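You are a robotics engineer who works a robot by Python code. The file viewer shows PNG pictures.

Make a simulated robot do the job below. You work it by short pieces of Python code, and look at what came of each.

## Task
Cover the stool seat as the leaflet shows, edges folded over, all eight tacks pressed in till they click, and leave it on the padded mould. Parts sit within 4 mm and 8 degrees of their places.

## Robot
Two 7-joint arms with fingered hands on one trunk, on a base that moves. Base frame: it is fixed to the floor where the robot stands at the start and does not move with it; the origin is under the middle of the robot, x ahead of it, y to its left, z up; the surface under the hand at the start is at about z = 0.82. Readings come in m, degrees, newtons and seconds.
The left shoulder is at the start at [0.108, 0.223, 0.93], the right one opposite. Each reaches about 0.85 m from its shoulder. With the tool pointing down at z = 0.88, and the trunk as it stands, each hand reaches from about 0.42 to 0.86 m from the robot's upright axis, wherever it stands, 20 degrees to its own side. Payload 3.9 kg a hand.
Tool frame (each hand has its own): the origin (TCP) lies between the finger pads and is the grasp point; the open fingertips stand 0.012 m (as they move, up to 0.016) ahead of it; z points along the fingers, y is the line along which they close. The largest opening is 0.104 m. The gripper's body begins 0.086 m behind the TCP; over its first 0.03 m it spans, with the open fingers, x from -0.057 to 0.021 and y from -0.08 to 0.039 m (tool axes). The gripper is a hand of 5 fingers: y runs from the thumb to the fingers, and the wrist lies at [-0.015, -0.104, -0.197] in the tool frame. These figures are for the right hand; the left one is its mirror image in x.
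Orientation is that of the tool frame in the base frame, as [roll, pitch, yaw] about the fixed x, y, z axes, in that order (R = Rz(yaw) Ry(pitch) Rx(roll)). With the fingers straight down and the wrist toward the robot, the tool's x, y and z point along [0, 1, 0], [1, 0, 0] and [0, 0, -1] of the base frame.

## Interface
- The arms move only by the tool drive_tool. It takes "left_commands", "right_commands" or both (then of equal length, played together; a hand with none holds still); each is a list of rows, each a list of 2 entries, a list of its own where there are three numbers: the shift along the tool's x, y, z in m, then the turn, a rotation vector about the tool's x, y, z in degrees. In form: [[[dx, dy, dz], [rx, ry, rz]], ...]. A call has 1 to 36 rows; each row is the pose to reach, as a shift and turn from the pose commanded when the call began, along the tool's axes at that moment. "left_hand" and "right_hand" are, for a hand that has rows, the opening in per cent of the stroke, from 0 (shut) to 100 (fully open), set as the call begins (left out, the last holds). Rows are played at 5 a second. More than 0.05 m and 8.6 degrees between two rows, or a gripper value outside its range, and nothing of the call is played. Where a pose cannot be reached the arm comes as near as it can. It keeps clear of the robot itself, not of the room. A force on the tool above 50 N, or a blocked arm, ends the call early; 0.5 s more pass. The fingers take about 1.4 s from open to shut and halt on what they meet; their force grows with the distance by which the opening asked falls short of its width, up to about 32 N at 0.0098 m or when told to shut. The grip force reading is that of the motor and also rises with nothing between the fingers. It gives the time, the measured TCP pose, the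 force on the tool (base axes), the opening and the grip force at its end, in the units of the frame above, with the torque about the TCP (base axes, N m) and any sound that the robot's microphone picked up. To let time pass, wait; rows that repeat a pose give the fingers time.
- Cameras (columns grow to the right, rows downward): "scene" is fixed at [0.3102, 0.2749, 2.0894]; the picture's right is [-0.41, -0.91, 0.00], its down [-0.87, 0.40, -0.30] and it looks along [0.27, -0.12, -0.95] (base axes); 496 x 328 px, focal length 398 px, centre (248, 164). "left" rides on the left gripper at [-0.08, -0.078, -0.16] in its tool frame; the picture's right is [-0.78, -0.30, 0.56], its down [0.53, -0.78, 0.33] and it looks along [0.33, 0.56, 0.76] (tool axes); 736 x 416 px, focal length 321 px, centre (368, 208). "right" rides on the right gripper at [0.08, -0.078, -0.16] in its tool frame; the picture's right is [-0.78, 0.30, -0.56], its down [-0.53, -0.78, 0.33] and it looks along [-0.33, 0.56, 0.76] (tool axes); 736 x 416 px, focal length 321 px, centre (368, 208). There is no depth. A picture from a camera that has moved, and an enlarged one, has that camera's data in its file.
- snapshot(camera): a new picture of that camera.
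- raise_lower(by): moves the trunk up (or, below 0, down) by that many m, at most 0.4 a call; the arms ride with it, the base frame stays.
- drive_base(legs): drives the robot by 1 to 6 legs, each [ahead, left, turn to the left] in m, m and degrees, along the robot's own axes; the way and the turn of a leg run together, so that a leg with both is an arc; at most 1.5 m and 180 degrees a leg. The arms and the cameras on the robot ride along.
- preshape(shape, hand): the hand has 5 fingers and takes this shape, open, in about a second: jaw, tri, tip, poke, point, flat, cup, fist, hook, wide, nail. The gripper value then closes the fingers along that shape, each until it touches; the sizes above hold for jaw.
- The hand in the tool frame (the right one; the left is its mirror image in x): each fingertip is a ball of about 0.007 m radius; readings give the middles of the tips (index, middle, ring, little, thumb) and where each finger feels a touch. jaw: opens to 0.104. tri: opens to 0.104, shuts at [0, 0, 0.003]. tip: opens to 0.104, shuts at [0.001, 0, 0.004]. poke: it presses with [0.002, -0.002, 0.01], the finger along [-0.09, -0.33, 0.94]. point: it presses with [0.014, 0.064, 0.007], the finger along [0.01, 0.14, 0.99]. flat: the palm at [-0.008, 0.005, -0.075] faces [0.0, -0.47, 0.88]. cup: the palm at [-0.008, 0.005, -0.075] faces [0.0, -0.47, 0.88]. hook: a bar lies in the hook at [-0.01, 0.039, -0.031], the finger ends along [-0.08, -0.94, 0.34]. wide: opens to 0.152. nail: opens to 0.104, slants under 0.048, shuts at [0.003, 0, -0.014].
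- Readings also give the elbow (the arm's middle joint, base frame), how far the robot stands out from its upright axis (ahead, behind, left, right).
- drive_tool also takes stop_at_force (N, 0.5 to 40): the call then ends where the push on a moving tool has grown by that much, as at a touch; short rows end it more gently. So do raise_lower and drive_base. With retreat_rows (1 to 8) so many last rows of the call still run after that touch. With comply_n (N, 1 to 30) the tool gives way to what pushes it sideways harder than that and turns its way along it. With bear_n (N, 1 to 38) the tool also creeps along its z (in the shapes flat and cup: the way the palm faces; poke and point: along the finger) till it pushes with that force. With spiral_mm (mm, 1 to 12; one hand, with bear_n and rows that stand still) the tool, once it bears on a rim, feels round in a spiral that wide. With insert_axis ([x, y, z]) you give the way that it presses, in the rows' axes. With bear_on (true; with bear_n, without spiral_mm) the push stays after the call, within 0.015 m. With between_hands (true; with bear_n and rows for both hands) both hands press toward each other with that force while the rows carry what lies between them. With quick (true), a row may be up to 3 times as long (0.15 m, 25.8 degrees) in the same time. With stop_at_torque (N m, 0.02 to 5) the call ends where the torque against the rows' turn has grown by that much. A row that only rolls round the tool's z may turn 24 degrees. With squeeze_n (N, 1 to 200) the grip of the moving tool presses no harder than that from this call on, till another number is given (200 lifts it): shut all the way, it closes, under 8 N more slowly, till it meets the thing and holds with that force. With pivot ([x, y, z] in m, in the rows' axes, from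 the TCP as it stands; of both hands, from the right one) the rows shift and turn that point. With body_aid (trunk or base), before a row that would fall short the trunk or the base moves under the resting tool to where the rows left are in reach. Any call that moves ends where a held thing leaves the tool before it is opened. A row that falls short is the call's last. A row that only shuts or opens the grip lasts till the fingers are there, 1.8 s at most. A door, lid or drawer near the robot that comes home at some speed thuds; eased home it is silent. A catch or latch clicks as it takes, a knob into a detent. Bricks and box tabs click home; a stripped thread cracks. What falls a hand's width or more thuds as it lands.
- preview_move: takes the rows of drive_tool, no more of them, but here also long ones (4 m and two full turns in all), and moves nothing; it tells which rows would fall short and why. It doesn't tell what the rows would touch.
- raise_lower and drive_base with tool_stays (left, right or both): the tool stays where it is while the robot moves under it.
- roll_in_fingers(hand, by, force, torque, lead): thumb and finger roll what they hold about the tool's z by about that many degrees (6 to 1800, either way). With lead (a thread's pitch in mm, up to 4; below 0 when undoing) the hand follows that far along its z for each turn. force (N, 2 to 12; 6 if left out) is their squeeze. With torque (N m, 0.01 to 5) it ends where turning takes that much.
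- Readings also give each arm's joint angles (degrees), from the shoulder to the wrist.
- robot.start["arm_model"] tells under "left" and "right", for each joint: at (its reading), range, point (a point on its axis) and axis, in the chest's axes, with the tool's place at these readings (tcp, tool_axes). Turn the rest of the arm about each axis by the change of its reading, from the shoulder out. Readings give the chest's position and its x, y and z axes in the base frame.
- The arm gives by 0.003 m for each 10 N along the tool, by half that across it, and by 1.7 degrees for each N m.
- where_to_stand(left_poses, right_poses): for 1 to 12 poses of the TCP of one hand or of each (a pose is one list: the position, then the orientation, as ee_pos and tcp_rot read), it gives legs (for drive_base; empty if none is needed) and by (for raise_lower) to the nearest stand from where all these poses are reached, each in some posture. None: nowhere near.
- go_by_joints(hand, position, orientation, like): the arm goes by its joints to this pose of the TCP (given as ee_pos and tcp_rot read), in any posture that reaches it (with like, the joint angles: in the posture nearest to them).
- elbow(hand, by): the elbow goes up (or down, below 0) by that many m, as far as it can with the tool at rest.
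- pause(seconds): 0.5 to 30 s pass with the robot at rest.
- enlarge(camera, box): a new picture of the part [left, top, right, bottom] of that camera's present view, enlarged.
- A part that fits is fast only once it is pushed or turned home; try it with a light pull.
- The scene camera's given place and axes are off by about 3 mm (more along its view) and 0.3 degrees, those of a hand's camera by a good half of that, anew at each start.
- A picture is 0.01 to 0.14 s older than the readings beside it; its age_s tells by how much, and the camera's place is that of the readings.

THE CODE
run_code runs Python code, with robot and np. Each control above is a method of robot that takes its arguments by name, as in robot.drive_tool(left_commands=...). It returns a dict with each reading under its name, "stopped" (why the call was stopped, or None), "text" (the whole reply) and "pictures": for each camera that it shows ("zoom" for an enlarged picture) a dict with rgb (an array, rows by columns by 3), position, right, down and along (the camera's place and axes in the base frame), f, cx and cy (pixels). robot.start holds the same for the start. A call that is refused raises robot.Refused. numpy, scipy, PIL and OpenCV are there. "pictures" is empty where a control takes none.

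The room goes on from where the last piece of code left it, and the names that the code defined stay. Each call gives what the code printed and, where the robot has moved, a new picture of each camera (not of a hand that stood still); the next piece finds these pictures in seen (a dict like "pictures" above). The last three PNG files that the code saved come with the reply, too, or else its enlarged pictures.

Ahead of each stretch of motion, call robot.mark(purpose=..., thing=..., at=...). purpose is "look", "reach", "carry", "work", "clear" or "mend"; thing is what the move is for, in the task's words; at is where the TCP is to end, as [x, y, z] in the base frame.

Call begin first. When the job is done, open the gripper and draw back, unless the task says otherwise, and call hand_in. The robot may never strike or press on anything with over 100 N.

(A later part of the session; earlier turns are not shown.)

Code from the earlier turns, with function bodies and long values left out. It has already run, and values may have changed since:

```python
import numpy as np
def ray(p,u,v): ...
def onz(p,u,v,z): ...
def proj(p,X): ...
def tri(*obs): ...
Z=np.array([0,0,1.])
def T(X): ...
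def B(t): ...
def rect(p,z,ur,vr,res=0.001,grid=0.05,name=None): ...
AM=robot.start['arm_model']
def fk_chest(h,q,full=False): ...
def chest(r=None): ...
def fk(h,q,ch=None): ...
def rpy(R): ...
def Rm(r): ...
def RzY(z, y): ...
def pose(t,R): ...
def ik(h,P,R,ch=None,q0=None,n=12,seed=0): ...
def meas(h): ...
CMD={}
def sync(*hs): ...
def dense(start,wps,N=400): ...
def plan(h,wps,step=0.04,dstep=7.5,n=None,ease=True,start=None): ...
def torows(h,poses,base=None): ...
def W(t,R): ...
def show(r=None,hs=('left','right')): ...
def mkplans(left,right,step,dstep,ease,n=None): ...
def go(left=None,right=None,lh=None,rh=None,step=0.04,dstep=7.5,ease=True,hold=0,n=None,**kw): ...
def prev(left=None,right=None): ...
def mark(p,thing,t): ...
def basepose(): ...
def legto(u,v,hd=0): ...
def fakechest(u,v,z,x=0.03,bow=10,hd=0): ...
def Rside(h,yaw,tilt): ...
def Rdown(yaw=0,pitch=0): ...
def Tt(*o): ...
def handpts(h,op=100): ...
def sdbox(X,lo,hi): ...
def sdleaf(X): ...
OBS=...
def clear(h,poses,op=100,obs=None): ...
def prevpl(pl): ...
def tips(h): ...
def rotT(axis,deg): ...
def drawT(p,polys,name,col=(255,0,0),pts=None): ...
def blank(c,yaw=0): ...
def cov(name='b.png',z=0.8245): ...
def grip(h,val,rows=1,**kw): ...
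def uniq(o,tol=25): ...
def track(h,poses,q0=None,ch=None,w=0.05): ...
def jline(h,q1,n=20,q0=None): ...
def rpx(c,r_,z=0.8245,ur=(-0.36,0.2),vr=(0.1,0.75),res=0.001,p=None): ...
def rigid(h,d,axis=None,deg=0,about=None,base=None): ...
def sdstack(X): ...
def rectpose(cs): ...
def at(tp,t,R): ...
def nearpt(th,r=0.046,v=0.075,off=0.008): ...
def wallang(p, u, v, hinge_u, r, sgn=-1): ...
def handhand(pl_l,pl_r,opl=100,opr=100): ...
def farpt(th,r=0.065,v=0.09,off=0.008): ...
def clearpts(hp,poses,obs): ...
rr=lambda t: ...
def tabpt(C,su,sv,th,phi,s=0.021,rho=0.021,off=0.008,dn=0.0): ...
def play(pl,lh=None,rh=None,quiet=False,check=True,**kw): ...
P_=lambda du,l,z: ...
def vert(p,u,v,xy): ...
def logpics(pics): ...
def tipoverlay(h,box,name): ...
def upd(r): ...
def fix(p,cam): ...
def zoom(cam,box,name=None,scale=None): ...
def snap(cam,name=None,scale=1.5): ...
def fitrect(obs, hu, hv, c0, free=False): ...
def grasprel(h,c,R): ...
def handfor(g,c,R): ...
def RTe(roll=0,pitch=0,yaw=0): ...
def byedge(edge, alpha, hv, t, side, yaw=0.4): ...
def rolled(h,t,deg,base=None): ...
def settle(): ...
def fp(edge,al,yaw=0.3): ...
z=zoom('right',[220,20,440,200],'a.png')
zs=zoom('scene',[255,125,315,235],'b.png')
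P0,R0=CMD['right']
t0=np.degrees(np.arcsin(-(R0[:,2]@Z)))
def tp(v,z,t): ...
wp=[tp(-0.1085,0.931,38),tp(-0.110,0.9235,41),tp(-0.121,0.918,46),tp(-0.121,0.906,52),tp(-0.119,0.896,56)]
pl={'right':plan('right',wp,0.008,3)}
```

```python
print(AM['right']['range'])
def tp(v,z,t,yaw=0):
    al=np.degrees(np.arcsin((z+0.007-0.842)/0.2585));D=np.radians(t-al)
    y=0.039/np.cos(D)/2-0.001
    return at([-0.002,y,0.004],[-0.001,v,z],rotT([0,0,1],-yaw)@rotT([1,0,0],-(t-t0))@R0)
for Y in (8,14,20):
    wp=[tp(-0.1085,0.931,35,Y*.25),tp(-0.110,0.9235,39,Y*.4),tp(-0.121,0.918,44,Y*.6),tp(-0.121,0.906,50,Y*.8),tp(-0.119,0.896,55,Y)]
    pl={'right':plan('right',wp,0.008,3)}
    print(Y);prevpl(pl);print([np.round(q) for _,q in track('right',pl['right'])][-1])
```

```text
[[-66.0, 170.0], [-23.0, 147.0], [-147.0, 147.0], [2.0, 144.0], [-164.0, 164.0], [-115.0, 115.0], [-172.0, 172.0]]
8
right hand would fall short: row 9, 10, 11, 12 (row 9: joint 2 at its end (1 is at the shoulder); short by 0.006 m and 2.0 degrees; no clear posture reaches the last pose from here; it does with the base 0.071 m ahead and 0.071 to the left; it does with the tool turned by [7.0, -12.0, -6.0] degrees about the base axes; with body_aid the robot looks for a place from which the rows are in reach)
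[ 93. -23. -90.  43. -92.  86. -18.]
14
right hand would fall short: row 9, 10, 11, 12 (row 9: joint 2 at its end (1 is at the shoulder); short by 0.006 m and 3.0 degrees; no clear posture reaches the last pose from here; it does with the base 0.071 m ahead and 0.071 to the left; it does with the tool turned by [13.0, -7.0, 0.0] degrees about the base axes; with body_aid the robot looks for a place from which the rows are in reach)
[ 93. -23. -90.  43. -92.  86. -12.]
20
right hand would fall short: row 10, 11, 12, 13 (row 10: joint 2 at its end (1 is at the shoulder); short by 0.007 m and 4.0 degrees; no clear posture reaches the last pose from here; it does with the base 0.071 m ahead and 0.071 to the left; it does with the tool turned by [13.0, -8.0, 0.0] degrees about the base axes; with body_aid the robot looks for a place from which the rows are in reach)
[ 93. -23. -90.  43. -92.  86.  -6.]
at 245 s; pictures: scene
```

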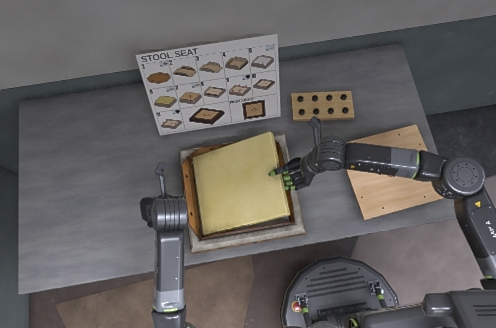

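```python
Pk=meas('right')
mark('carry','foam',T(Pk[0]))
r=upd(robot.drive_base(legs=[legto(-0.488,-0.25,0)],tool_stays='right'))
show(r);print(basepose());sync()
print(T(Pk[0]))
Rf=snap('right','b.png')
```

```text
t=248.4 stopped: None
  left T [-0.0429  0.311   1.0276] dcmd [ -2.4 108.   -2. ] 0.3deg F [ 0.4 -0.6 -0.7] M [-0.05 -0.    0.  ] w 0.0517 g 0.0 q [ 68  85 -44  96  68 -95  98]
  right T [ 0.0005 -0.1038  0.96  ] dcmd [0.6 1.8 0. ] 0.2deg F [ 1.1 -0.3 -0.9] M [-0.05 -0.    0.04] w 0.0186 g 24.3 q [ 99  12 -96  85 -77  60 -22]
  > right_touch: [[0.0073, 0.0113, 0.0045], [-0.0116, 0.0123, 0.0041], [-0.0273, 0.0106, -0.002], [-0.0412, 0.0112, -0.0124], [-0.0001, -0.0163, 0.0029]]
(np.float64(-0.4908626629014355), np.float64(-0.2496678399711403), 0.5999999999999996)
[-0.     -0.1056  0.96  ]
at 248 s; pictures: scene, left, b.png
```

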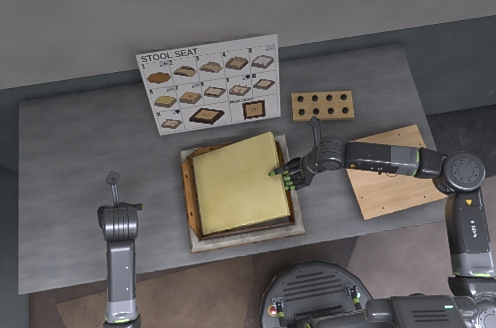

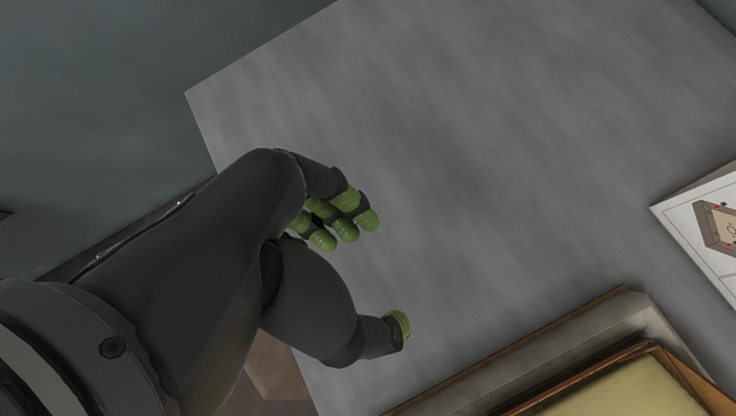

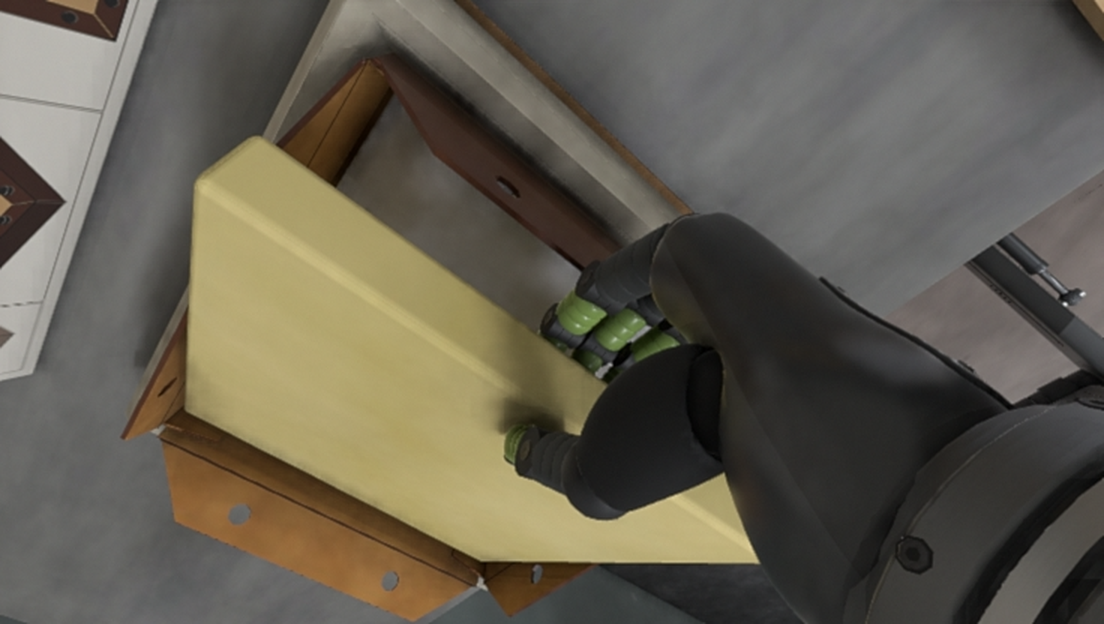

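```python
wp=[tp(-0.1085,0.931,35),tp(-0.110,0.9235,39),tp(-0.121,0.918,44),tp(-0.121,0.906,50),tp(-0.119,0.896,55)]
pl={'right':plan('right',wp,0.008,3)}
mark('carry','foam',T(wp[-1][0]))
r=play(pl,rh=0,squeeze_n=5,stop_at_force=12)
print(tips('right'))
Sf=zoom('scene',[170,115,330,255],'a.png')
Rf=snap('right','b.png');Lf=zoom('left',[500,270,736,416],'c.png')
```

```text
t=250.1 stopped: stopped in row 6 (right hand): the force on the tool changed by as much as was asked; the commanded pose now lies on the row's line, as far along as the tool got
  right T [ 0.0008 -0.1037  0.95  ] dcmd [ 0.8 -3.  36.4] 18.5deg F [-0.3 -2.9  2.5] M [ 0.12 -0.04  0.  ] w 0.0227 g 5.8 q [102   6 -99  80 -77  67 -20]
  > right_touch: [[0.0063, 0.0132, 0.0027], [-0.0103, 0.0121, 0.0031], [-0.0272, 0.0125, -0.0011], [-0.0428, 0.0144, -0.0128], [-0.0018, -0.0166, 0.0039]]
  > right joints allow a turn about the tool's z of: [360.0, -90.0]
  > stopped in row 6 (right hand): the force on the tool changed by as much as was asked; the commanded pose now lies on the row's line, as far along as the tool got
[[ 0.0078 -0.1103  0.9333]
 [-0.0096 -0.1105  0.9344]
 [-0.0254 -0.1144  0.9334]
 [-0.0399 -0.126   0.9407]
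 [-0.0002 -0.0874  0.9654]]
at 250 s; pictures: scene, right, a.png, b.png, c.png
```

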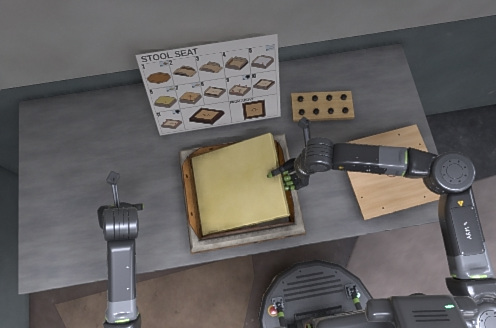

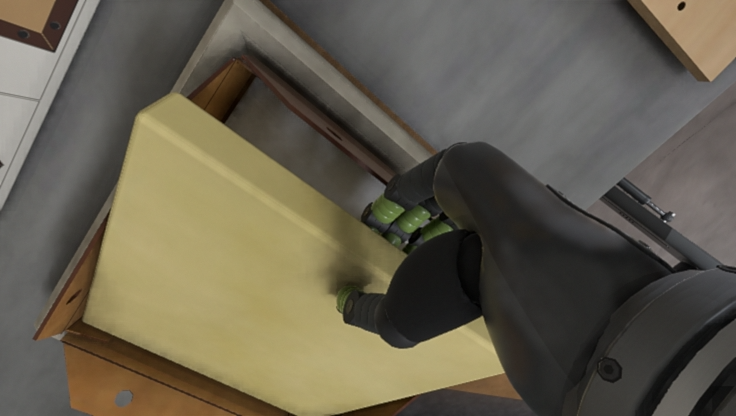

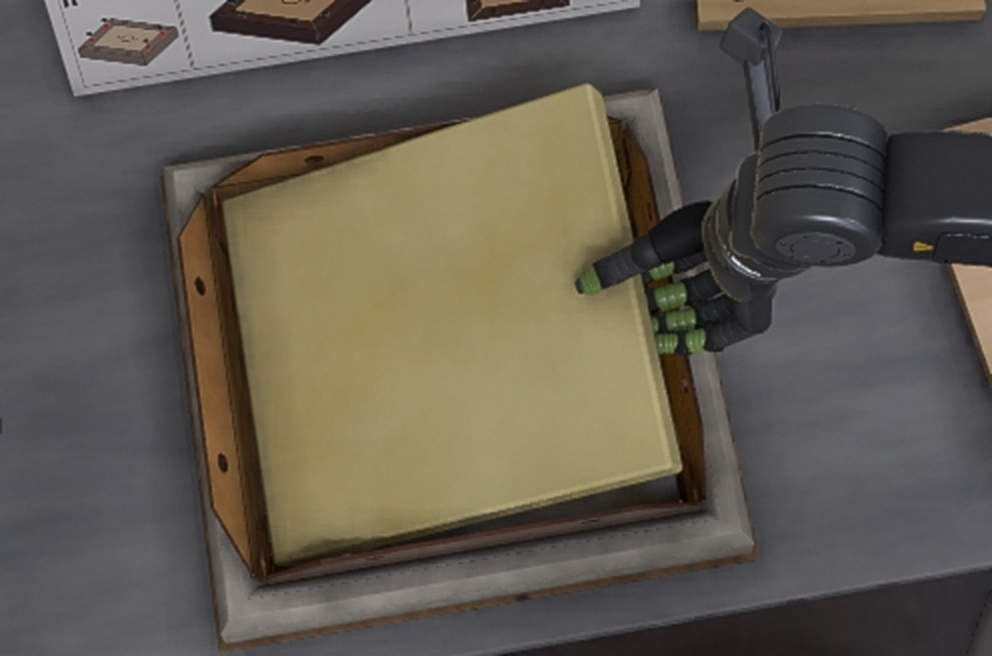

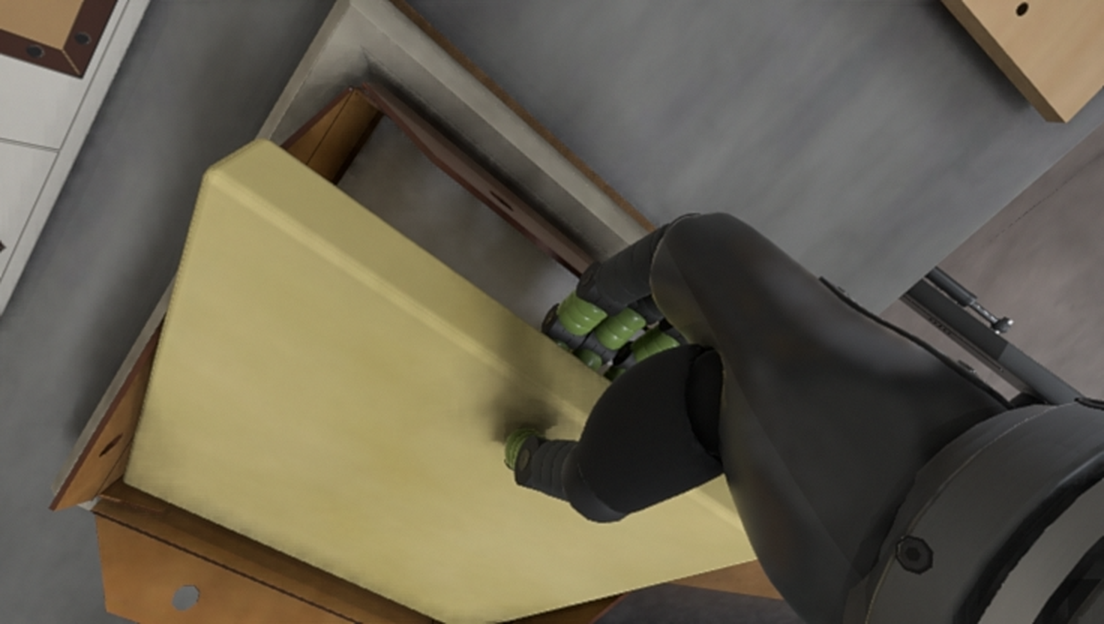

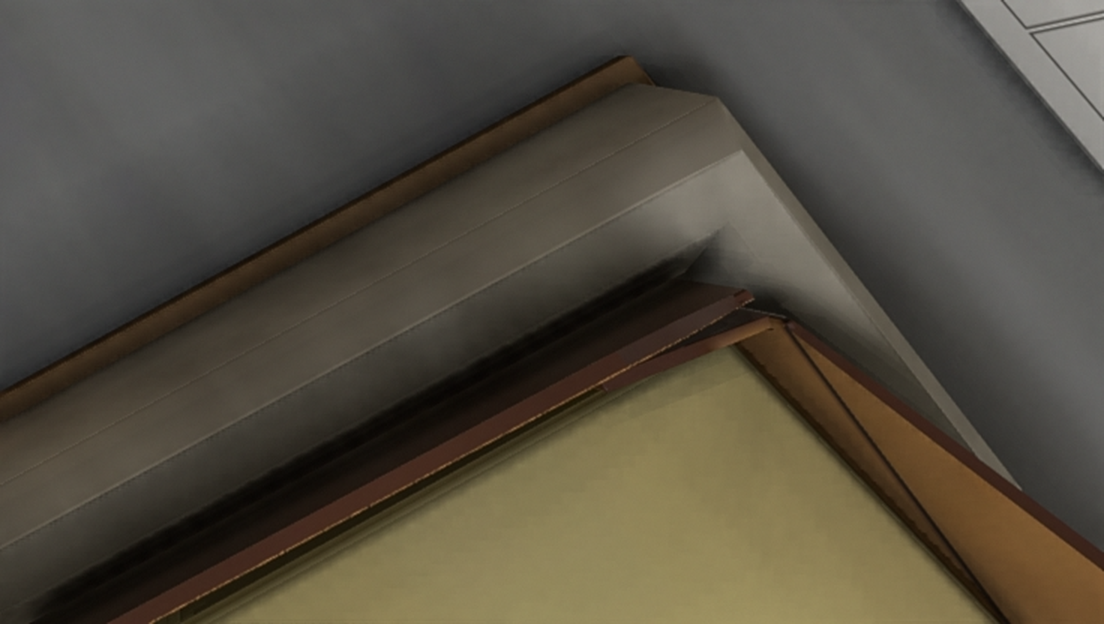

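```python
z=zoom('right',[220,40,440,220],'a.png')
obs=[(Sf,591,82,(1,-1)),(Sf,222,200,(1,1)),(Sf,275,563,(-1,1)),(Sf,673,468,(-1,-1)),(Rf,203,172,(1,-1)),(Rf,262,135,(1,-1,-0.027)),(Rf,122,481,(1,1)),(Lf,735,345,(1,1))]
c,R=fitrect(obs,0.1260,0.138,[0,0,0.93])
for s in [(1,1),(-1,1),(1,-1),(-1,-1)]: print(s,c+R@np.array([s[0]*0.127,s[1]*0.138,-0.027]),c+R@np.array([s[0]*0.127,s[1]*0.138,0]))
print(np.degrees(np.arcsin(-(meas('right')[1][:,2]@Z))))
print(r['text'])
```

```text
centre [0.0015 0.0116 0.9202] rpy [-23.12  -1.35   1.14] res [-1.8  2.1 -2.2  2.7 -0.1  2.5 -1.1  1.2 -1.4 -0.8  0.1 -2.4 -0.2 -1.   2.1  0.9] []
(1, 1) [0.128  0.1305 0.8442] [0.1272 0.1411 0.869 ]
(-1, 1) [-0.1259  0.1254  0.8382] [-0.1267  0.136   0.863 ]
(1, -1) [ 0.1305 -0.1233  0.9525] [ 0.1297 -0.1127  0.9774]
(-1, -1) [-0.1234 -0.1284  0.9465] [-0.1242 -0.1178  0.9714]
36.47153138066752
clock: 250.1
left_ee_pos: [0.6334, 0.4837, 1.0276]
left_tcp_rot: [-160.9, 18.2, 164.7]
left_force: [-0.6, 0.1, -0.1]
left_torque: [-0.01, 0.03, -0.03]
left_width: 0.0517
left_grip_force: 0.1
left_shape: jaw
left_fingertips: [[-0.0065, 0.032, 0.0045], [0.0105, 0.0338, 0.0044], [0.0273, 0.0343, -0.0001], [0.0423, 0.035, -0.0116], [-0.0001, -0.0342, 0.0028]]
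left_joint angles: [67.8, 84.7, -44.0, 95.9, 68.5, -94.5, 97.8]
left_elbow: [0.2681, 0.5669, 1.1335]
right_ee_pos: [0.5687, 0.0721, 0.95]
right_tcp_rot: [-126.5, -2.1, -13.1]
right_force: [-1.0, -2.7, 2.5]
right_torque: [0.11, -0.07, 0.0]
right_width: 0.0227
right_grip_force: 5.8
right_shape: jaw
right_fingertips: [[0.0061, 0.0177, 0.0046], [-0.0112, 0.016, 0.0039], [-0.0272, 0.0184, 0.0014], [-0.0418, 0.0187, -0.0122], [0.0001, -0.0221, 0.004]]
right_touch: [[0.0063, 0.0132, 0.0027], [-0.0103, 0.0121, 0.0031], [-0.0272, 0.0125, -0.0011], [-0.0428, 0.0144, -0.0128], [-0.0018, -0.0166, 0.0039]]
right_joint angles: [101.9, 6.5, -98.8, 80.1, -77.3, 67.1, -20.2]
right_elbow: [0.3382, -0.2656, 1.1816]
right joints allow a turn about the tool's z of: [360.0, -90.0]
trunk travel left (down, up): [-0.257, 0.134]
robot x, y, heading: [0.056, 0.0584, -14.4]
stands out: [0.519, 0.387, 0.635, 0.297]
chest position: [0.0556, 0.064, 1.1435]
chest axes: [[0.965, -0.2522, -0.0726], [0.2523, 0.9676, -0.0076], [0.0722, -0.011, 0.9973]]
stopped in row 6 (right hand): the force on the tool changed by as much as was asked; the commanded pose now lies on the row's line, as far along as the tool got
at 250 s; pictures: a.png
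```

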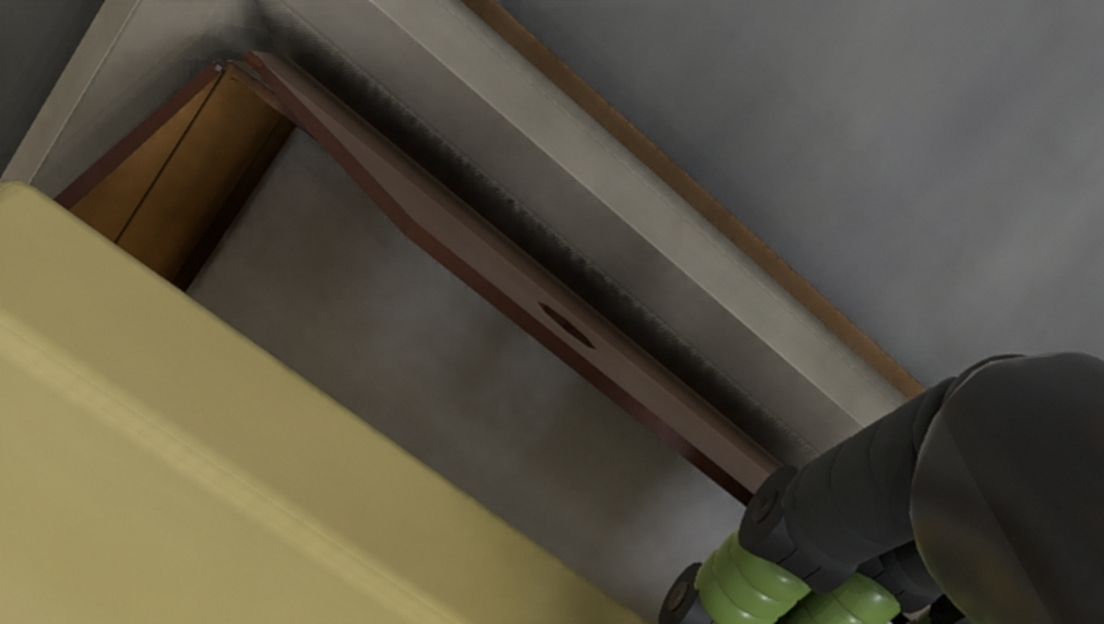

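```python
print('flap top',T(onz(z,413,237,0.922)),T(onz(z,748,503,0.922)),'crease',T(onz(z,262,57,0.883)))
sync('right')
wp=[tp(-0.116,0.929,39),tp(-0.124,0.922,43),tp(-0.126,0.913,48)]
pl={'right':plan('right',wp,0.006,3,ease=False)}
mark('carry','foam',T(wp[-1][0]))
r=play(pl,stop_at_force=10)
print(tips('right'))
Sf=zoom('scene',[170,115,330,255],'a.png')
Rf=snap('right','b.png')
```

```text
flap top [ 0.0865 -0.1421  0.922 ] [ 0.0138 -0.1425  0.922 ] crease [ 0.1273 -0.143   0.883 ]
t=251.6 stopped: stopped in row 5 (right hand): the force on the tool changed by as much as was asked; the commanded pose now lies on the row's line, as far along as the tool got
  right T [ 0.0014 -0.1112  0.9441] dcmd [ 1.2  1.3 13.6] 5.6deg F [0.8 0.6 2.8] M [ 0.19 -0.04  0.1 ] w 0.0211 g 4.7 q [ 103    4 -100   78  -77   72  -20]
  > right_touch: [[0.0067, 0.0126, 0.0031], [-0.0109, 0.0116, 0.0028], [-0.0279, 0.0125, -0.0009], [-0.0421, 0.017, -0.0081], [-0.0001, -0.0196, 0.0057]]
  > right joints allow a turn about the tool's z of: [360.0, -100.0]
  > stopped in row 5 (right hand): the force on the tool changed by as much as was asked; the commanded pose now lies on the row's line, as far along as the tool got
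[[ 0.0085 -0.1197  0.9277]
 [-0.0085 -0.119   0.9283]
 [-0.0249 -0.1237  0.9289]
 [-0.0393 -0.1346  0.9374]
 [ 0.     -0.0925  0.9582]]
at 252 s; pictures: scene, right, a.png, b.png
```

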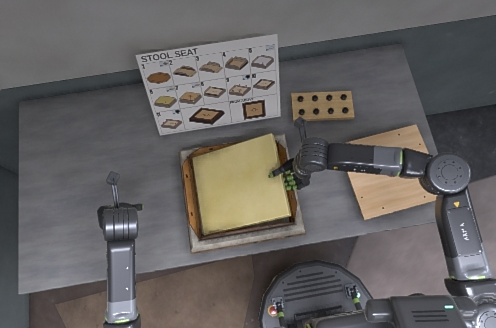

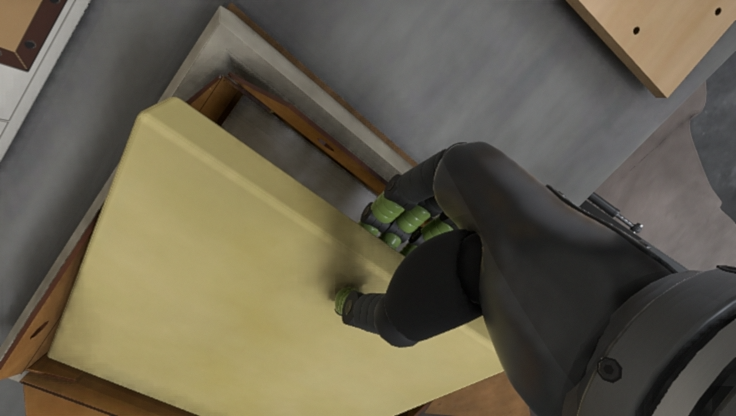

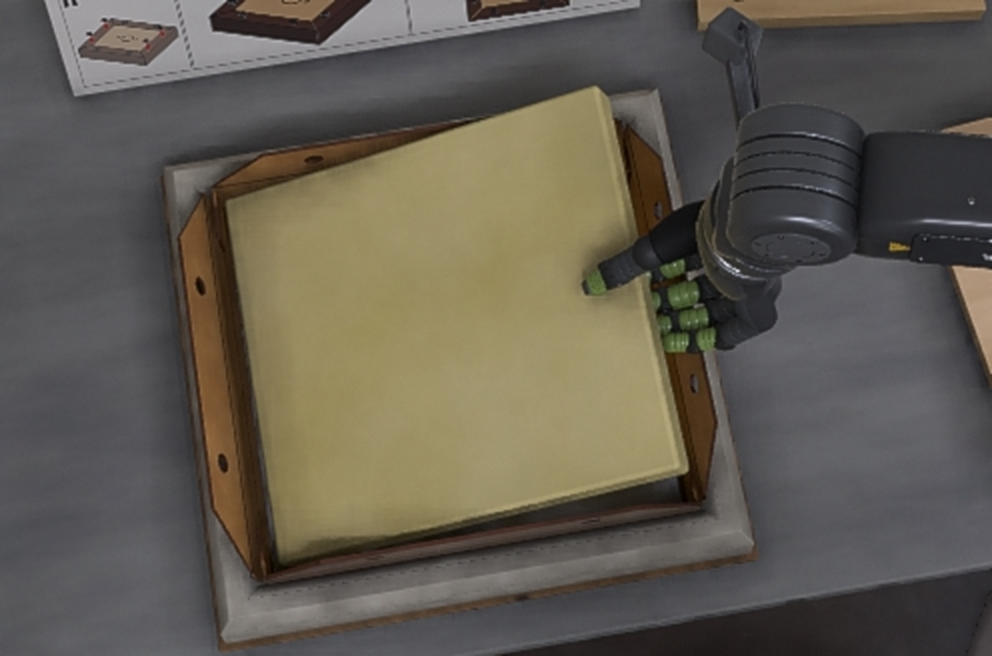

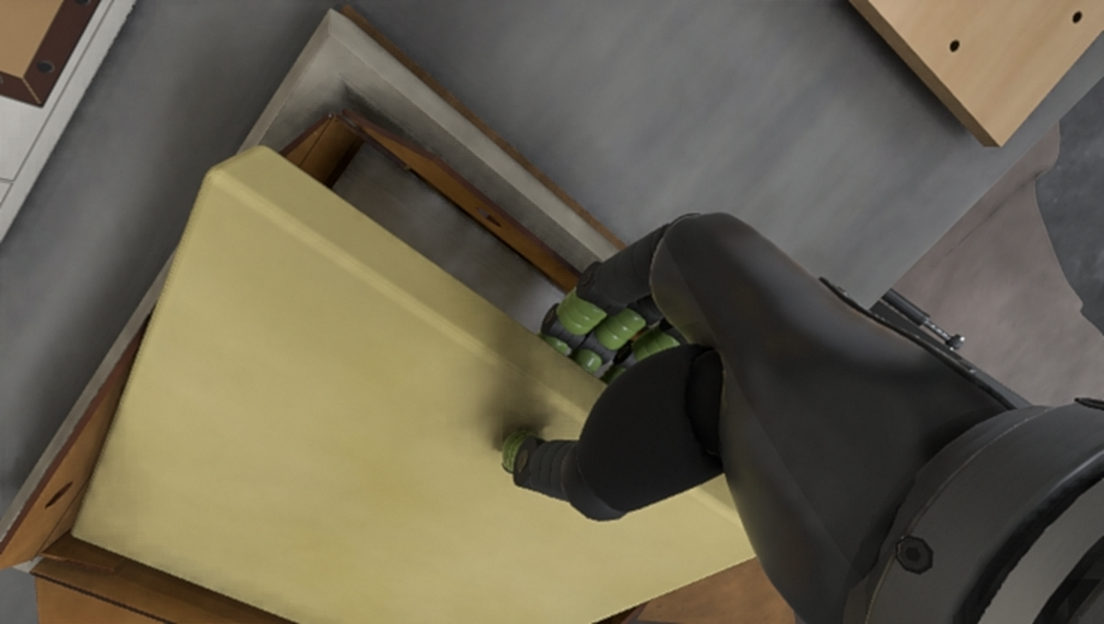

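```python
sync('right')
wp=[rigid('right',[0,-0.009,-0.004]),rigid('right',[0,-0.018,-0.012]),rigid('right',[0,-0.019,-0.020]),rigid('right',[0,-0.012,-0.028]),rigid('right',[-0.001,-0.005,-0.031])]
pl={'right':plan('right',wp,0.006,3,ease=False)}
mark('carry','foam',T(wp[-1][0]))
r=play(pl,stop_at_force=10)
print(tips('right'))
Sf=zoom('scene',[170,115,330,255],'a.png')
Rf=snap('right','b.png');Lf=zoom('left',[500,270,736,416],'c.png')
```

```text
t=254.1 stopped: None
  right T [ 0.0017 -0.1186  0.9129] dcmd [ 1.3 -2.4 -0.2] 0.9deg F [-0.2 -3.4  4.2] M [ 0.53 -0.12  0.05] w 0.0228 g 5.2 q [ 100    5 -102   79  -79   69  -20]
  > right_touch: [[0.0073, 0.0155, 0.0019], [-0.0109, 0.0132, 0.0027], [-0.0279, 0.016, -0.001], [-0.0429, 0.017, -0.0074], [0.0011, -0.019, 0.0054]]
  > right joints allow a turn about the tool's z of: [360.0, -90.0]
[[ 0.0084 -0.1277  0.8959]
 [-0.0083 -0.1281  0.895 ]
 [-0.0248 -0.1324  0.8969]
 [-0.04   -0.1415  0.9059]
 [ 0.0009 -0.1012  0.928 ]]
at 254 s; pictures: scene, right, a.png, b.png, c.png
```

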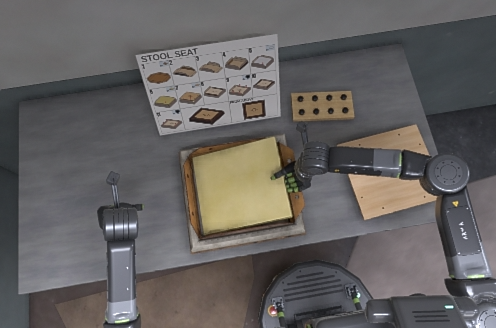

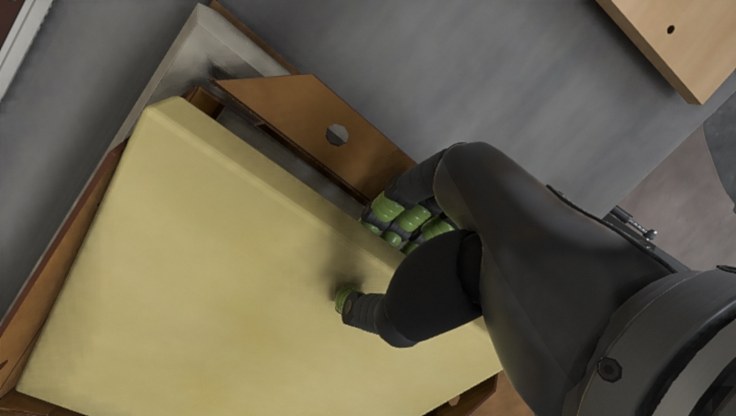

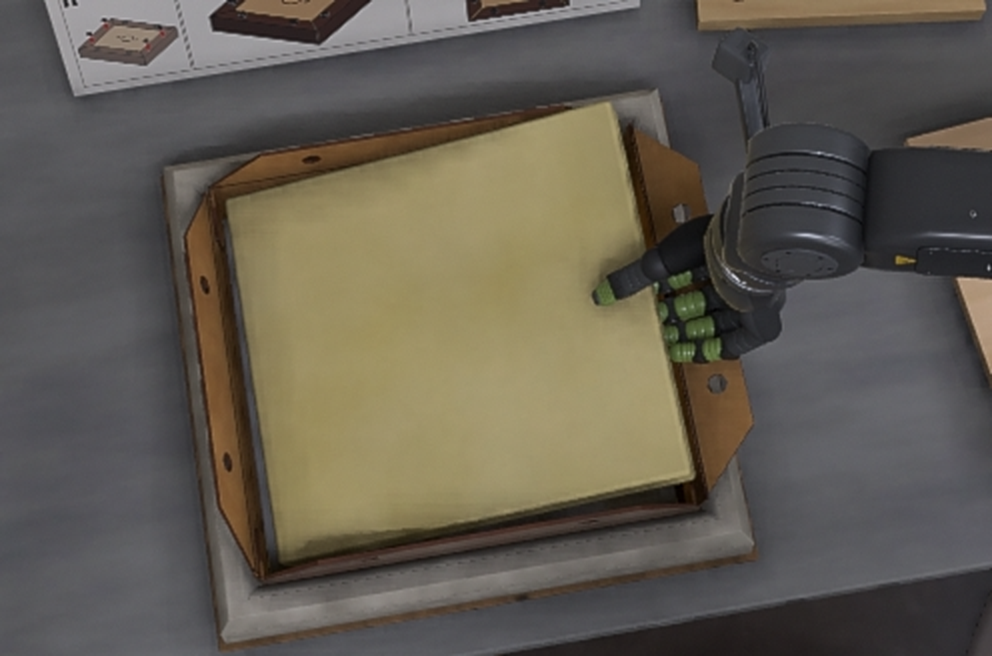

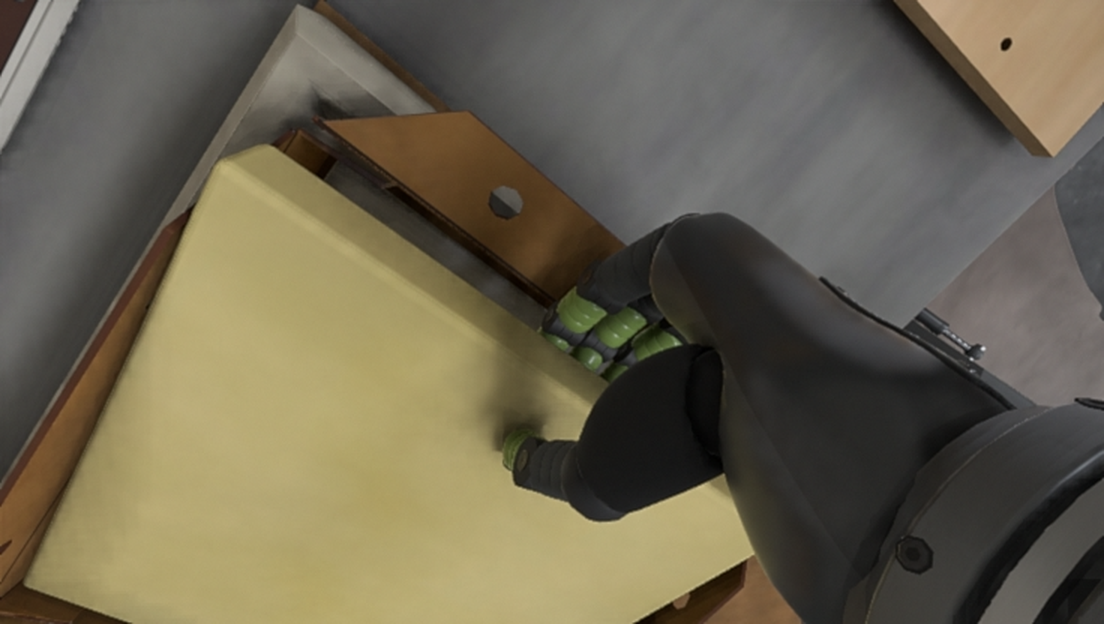

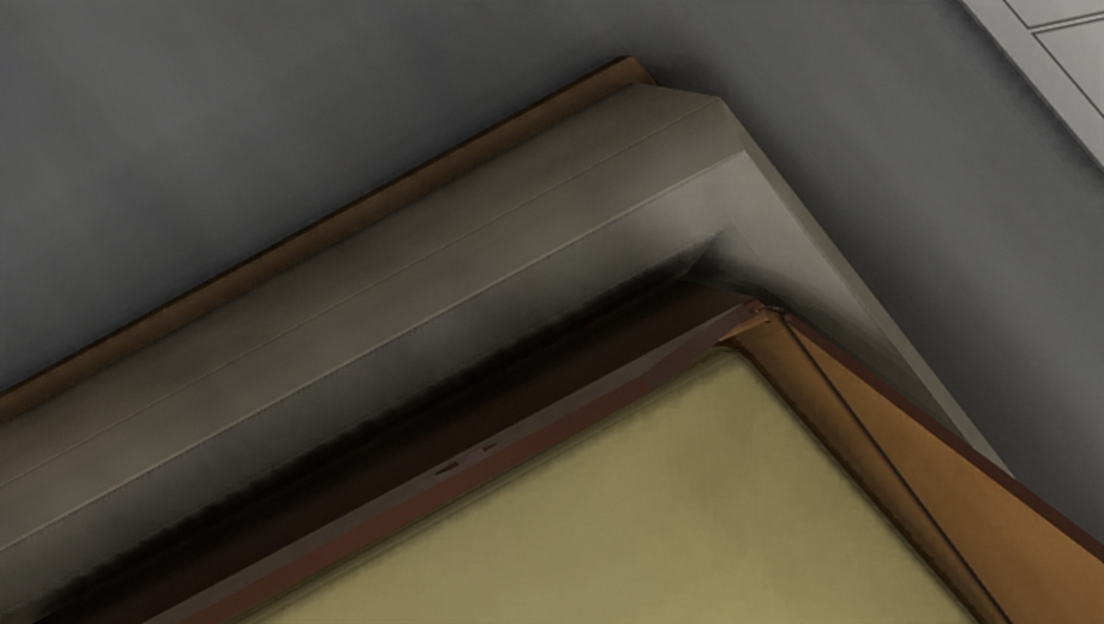

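```python
obs=[(Sf,608,101,(1,-1)),(Sf,226,200,(1,1)),(Sf,278,564,(-1,1)),(Sf,690,478,(-1,-1)),(Rf,219,159,(1,-1)),(Rf,270,141,(1,-1,-0.027)),(Rf,22,585,(1,1)),(Lf,728,343,(1,1))]
c,R=fitrect(obs,0.1260,0.138,[0,0,0.90])
for s in [(1,1),(-1,1),(1,-1),(-1,-1)]: print(s,c+R@np.array([s[0]*0.127,s[1]*0.138,-0.027]),c+R@np.array([s[0]*0.127,s[1]*0.138,0]))
z=zoom('right',[150,50,310,170],'a.png')
z2=zoom('scene',[255,190,315,235],'b.png')
```

```text
centre [0.0009 0.0037 0.8994] rpy [-14.39  -1.57   1.05] res [-0.5  2.6 -3.5  3.4 -0.8  2.7 -1.4  0.2 -1.  -0.7 -0.7 -2.5 -0.3 -1.3  2.2  1.6] []
(1, 1) [0.1272 0.133  0.8424] [0.1263 0.1397 0.8686]
(-1, 1) [-0.1267  0.1283  0.8355] [-0.1275  0.135   0.8616]
(1, -1) [ 0.1302 -0.1343  0.911 ] [ 0.1294 -0.1276  0.9371]
(-1, -1) [-0.1236 -0.139   0.904 ] [-0.1245 -0.1323  0.9302]
at 254 s; pictures: a.png, b.png
```

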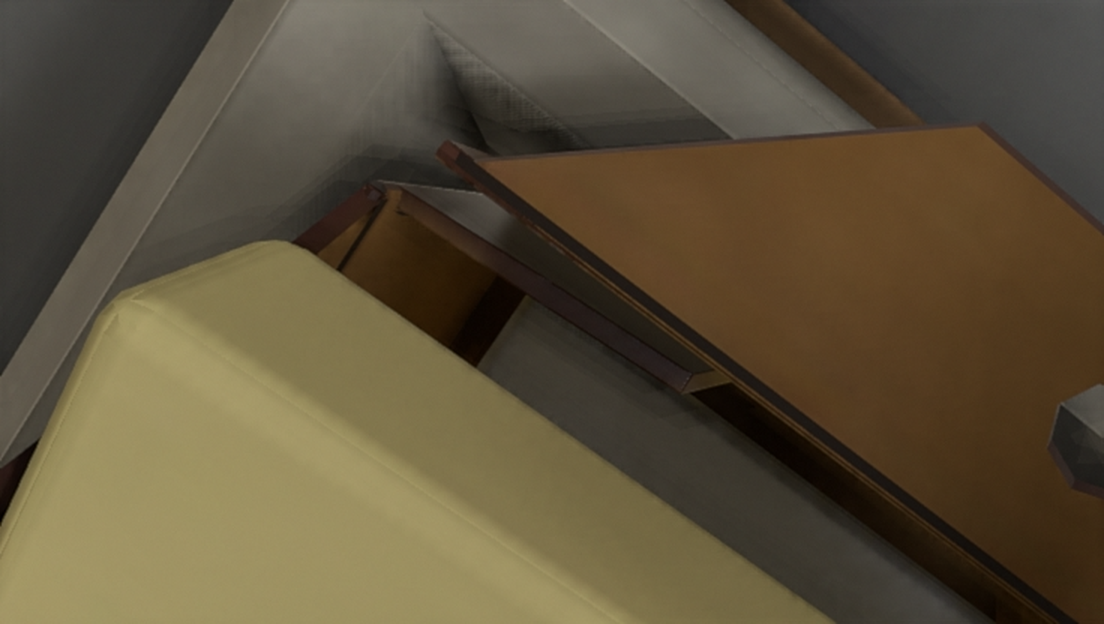

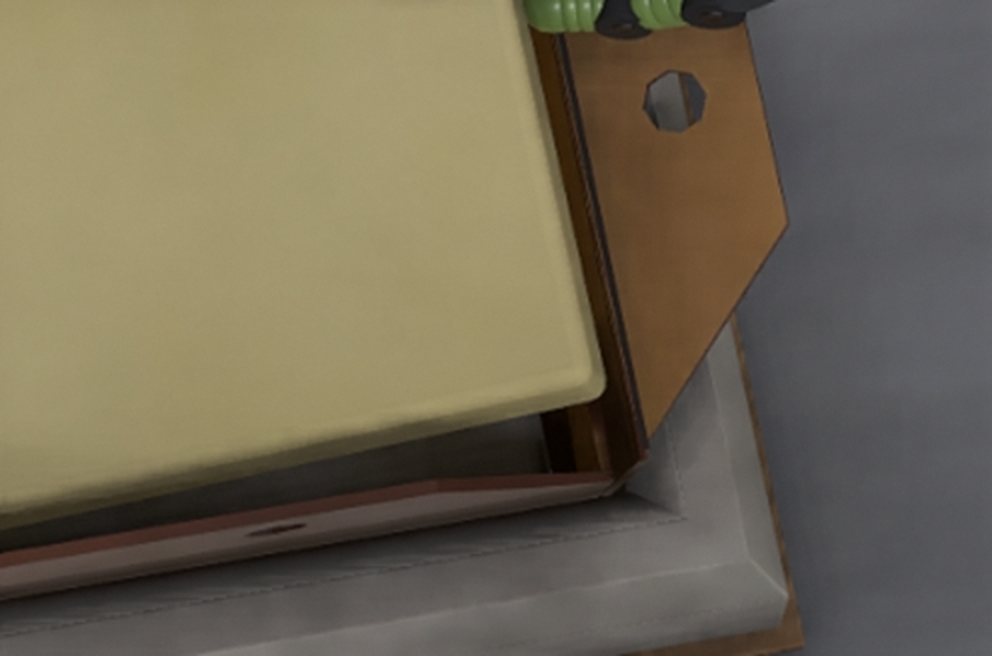

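```python
sync('right')
tn=np.degrees(np.arcsin(-(CMD['right'][1][:,2]@Z)));print(tn)
Pn=T(CMD['right'][0])
wp=[rolled('right',Pn+[-0.002,0.006,0],-(48-tn)),rolled('right',Pn+[-0.002,0.007,-0.002],-(60-tn))]
pl={'right':plan('right',wp,0.006,3,ease=False)}
mark('carry','foam',T(wp[-1][0]))
r=play(pl,stop_at_force=10)
print(tips('right'))
Sf=zoom('scene',[170,115,330,255],'a.png')
Rf=snap('right','b.png');Lf=zoom('left',[500,270,736,416],'c.png')
```

```text
41.67481548993547
t=256.1 stopped: None
  right T [-0.0004 -0.1088  0.9179] dcmd [-0.1  2.8  7. ] 3.2deg F [-2.7 -7.7  9.2] M [ 2.16 -0.11 -0.18] w 0.0275 g 4.8 q [ 98  -6 -97  67 -86  88 -19]
  > right_touch: [[0.0069, 0.0231, -0.001], [-0.0117, 0.0193, 0.0028], [-0.0283, 0.0222, -0.0006], [-0.0423, 0.015, -0.008], [-0.0028, -0.024, 0.0083]]
  > right joints allow a turn about the tool's z of: [60.0, -250.0]
[[ 0.0076 -0.1252  0.9002]
 [-0.0116 -0.1237  0.8999]
 [-0.0272 -0.1285  0.9023]
 [-0.0424 -0.1323  0.917 ]
 [-0.0023 -0.0855  0.9281]]
at 256 s; pictures: scene, right, a.png, b.png, c.png
```

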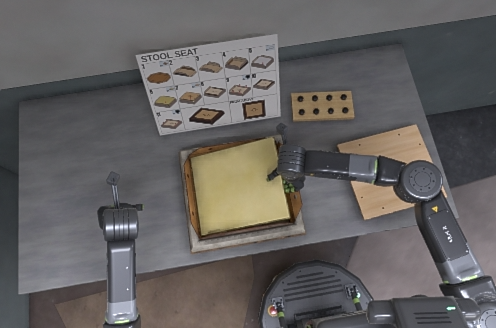

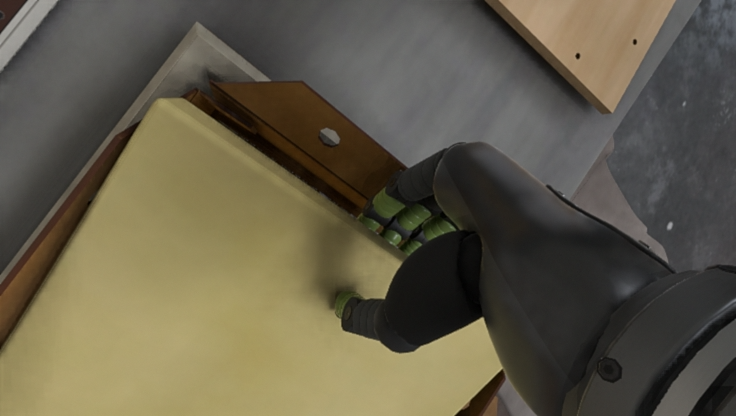

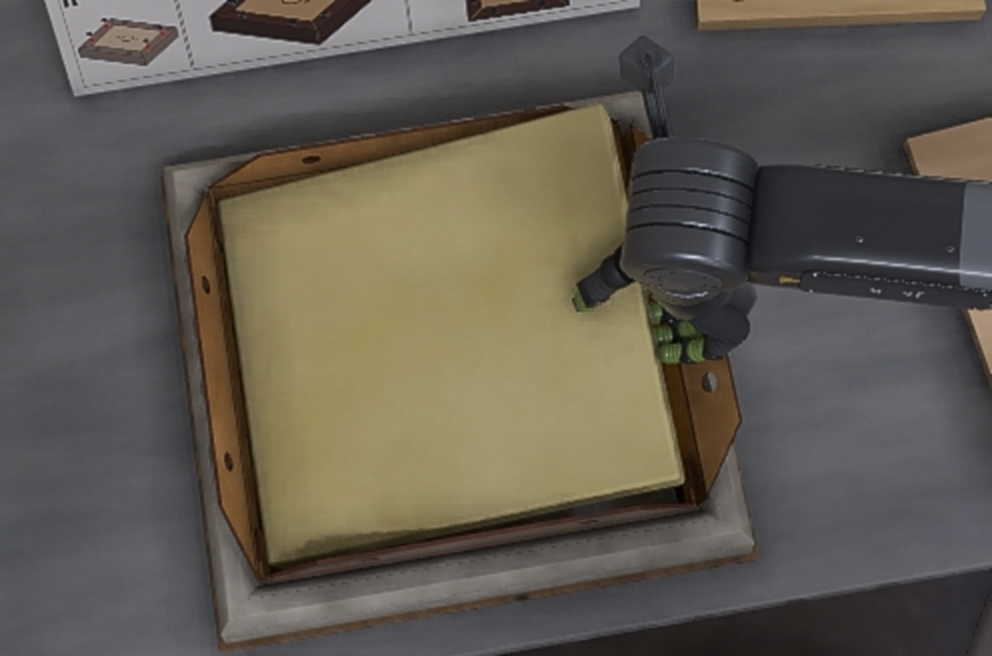

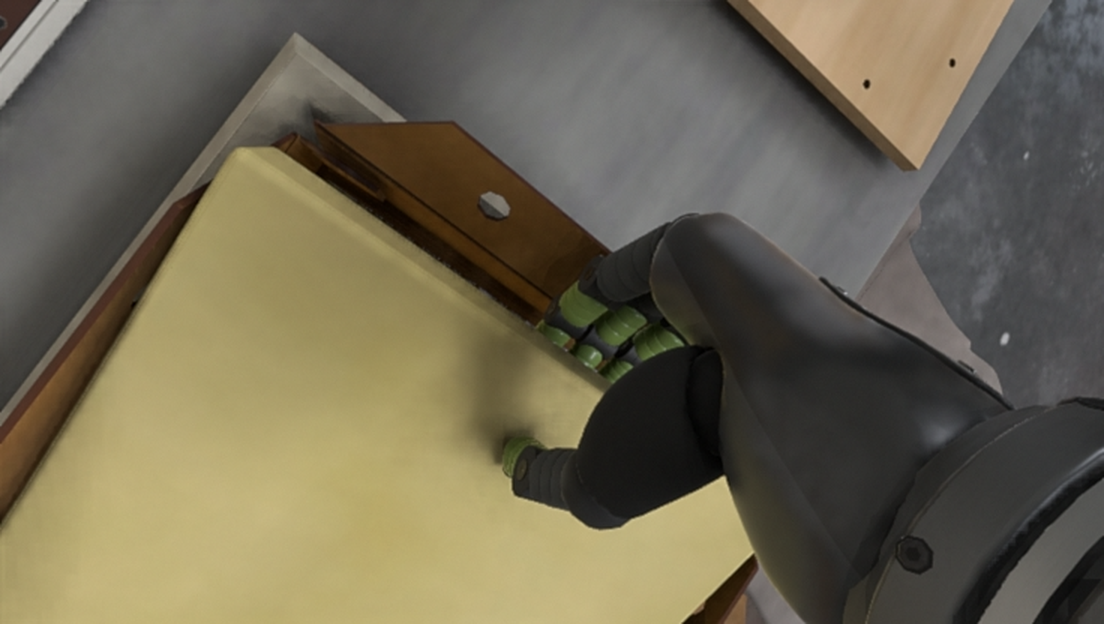

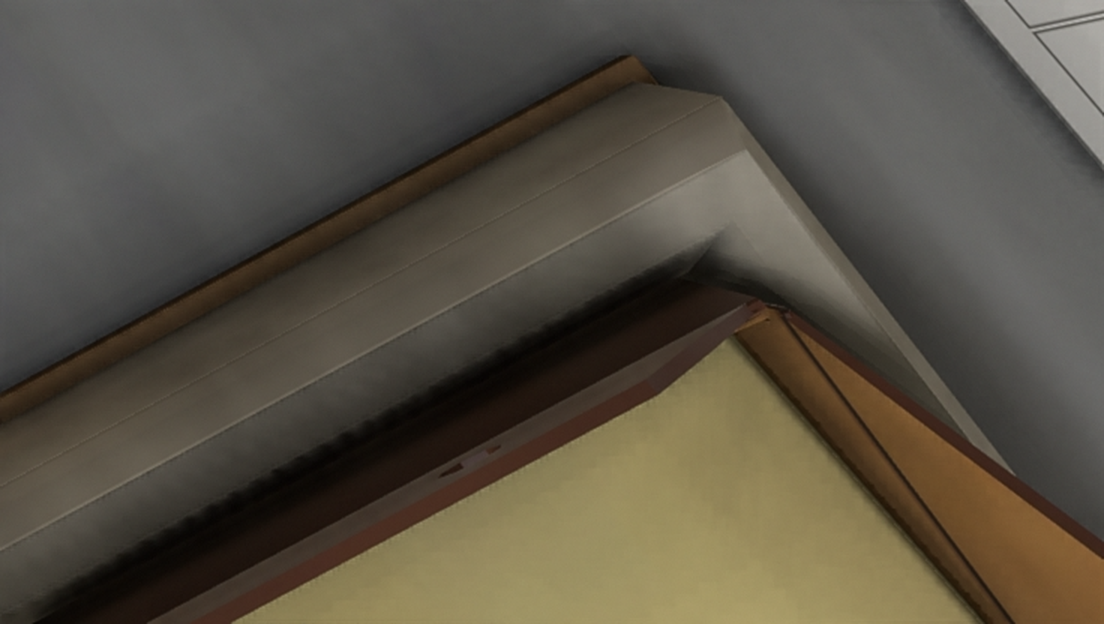

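```python
Pc=T(CMD['right'][0]);Rc_=CMD['right'][1]
wp=[W(Pc+[0,0,0.006],Rc_),W(Pc+[0,0,0.011],Rc_),W(Pc+[0,-0.002,0.013],Rc_),W(Pc+[0,-0.003,0.014],Rc_)]
mark('clear','foam',T(wp[-1][0]))
r=play({'right':wp},rh=65)
print(tips('right'))
Sf=zoom('scene',[170,115,330,255],'a.png')
Rf=snap('right','b.png')
```

```text
t=258.1 stopped: None
  right T [-0.0018 -0.113   0.9244] dcmd [-1.5  1.6 -0.5] 1.1deg F [-1.1  0.4  0.9] M [-0.06  0.    0.  ] w 0.0704 g 0.1 q [ 99  -8 -95  65 -87  94 -20]
  > right_touch: [-, [-0.0122, 0.0607, -0.0072], -, -, -]
  > right joints allow a turn about the tool's z of: [200.0, -250.0]
[[ 0.0067 -0.1469  0.9014]
 [-0.0102 -0.1487  0.9009]
 [-0.0287 -0.1504  0.9041]
 [-0.042  -0.1588  0.9142]
 [-0.0038 -0.0754  0.9422]]
at 259 s; pictures: scene, right, a.png, b.png
```

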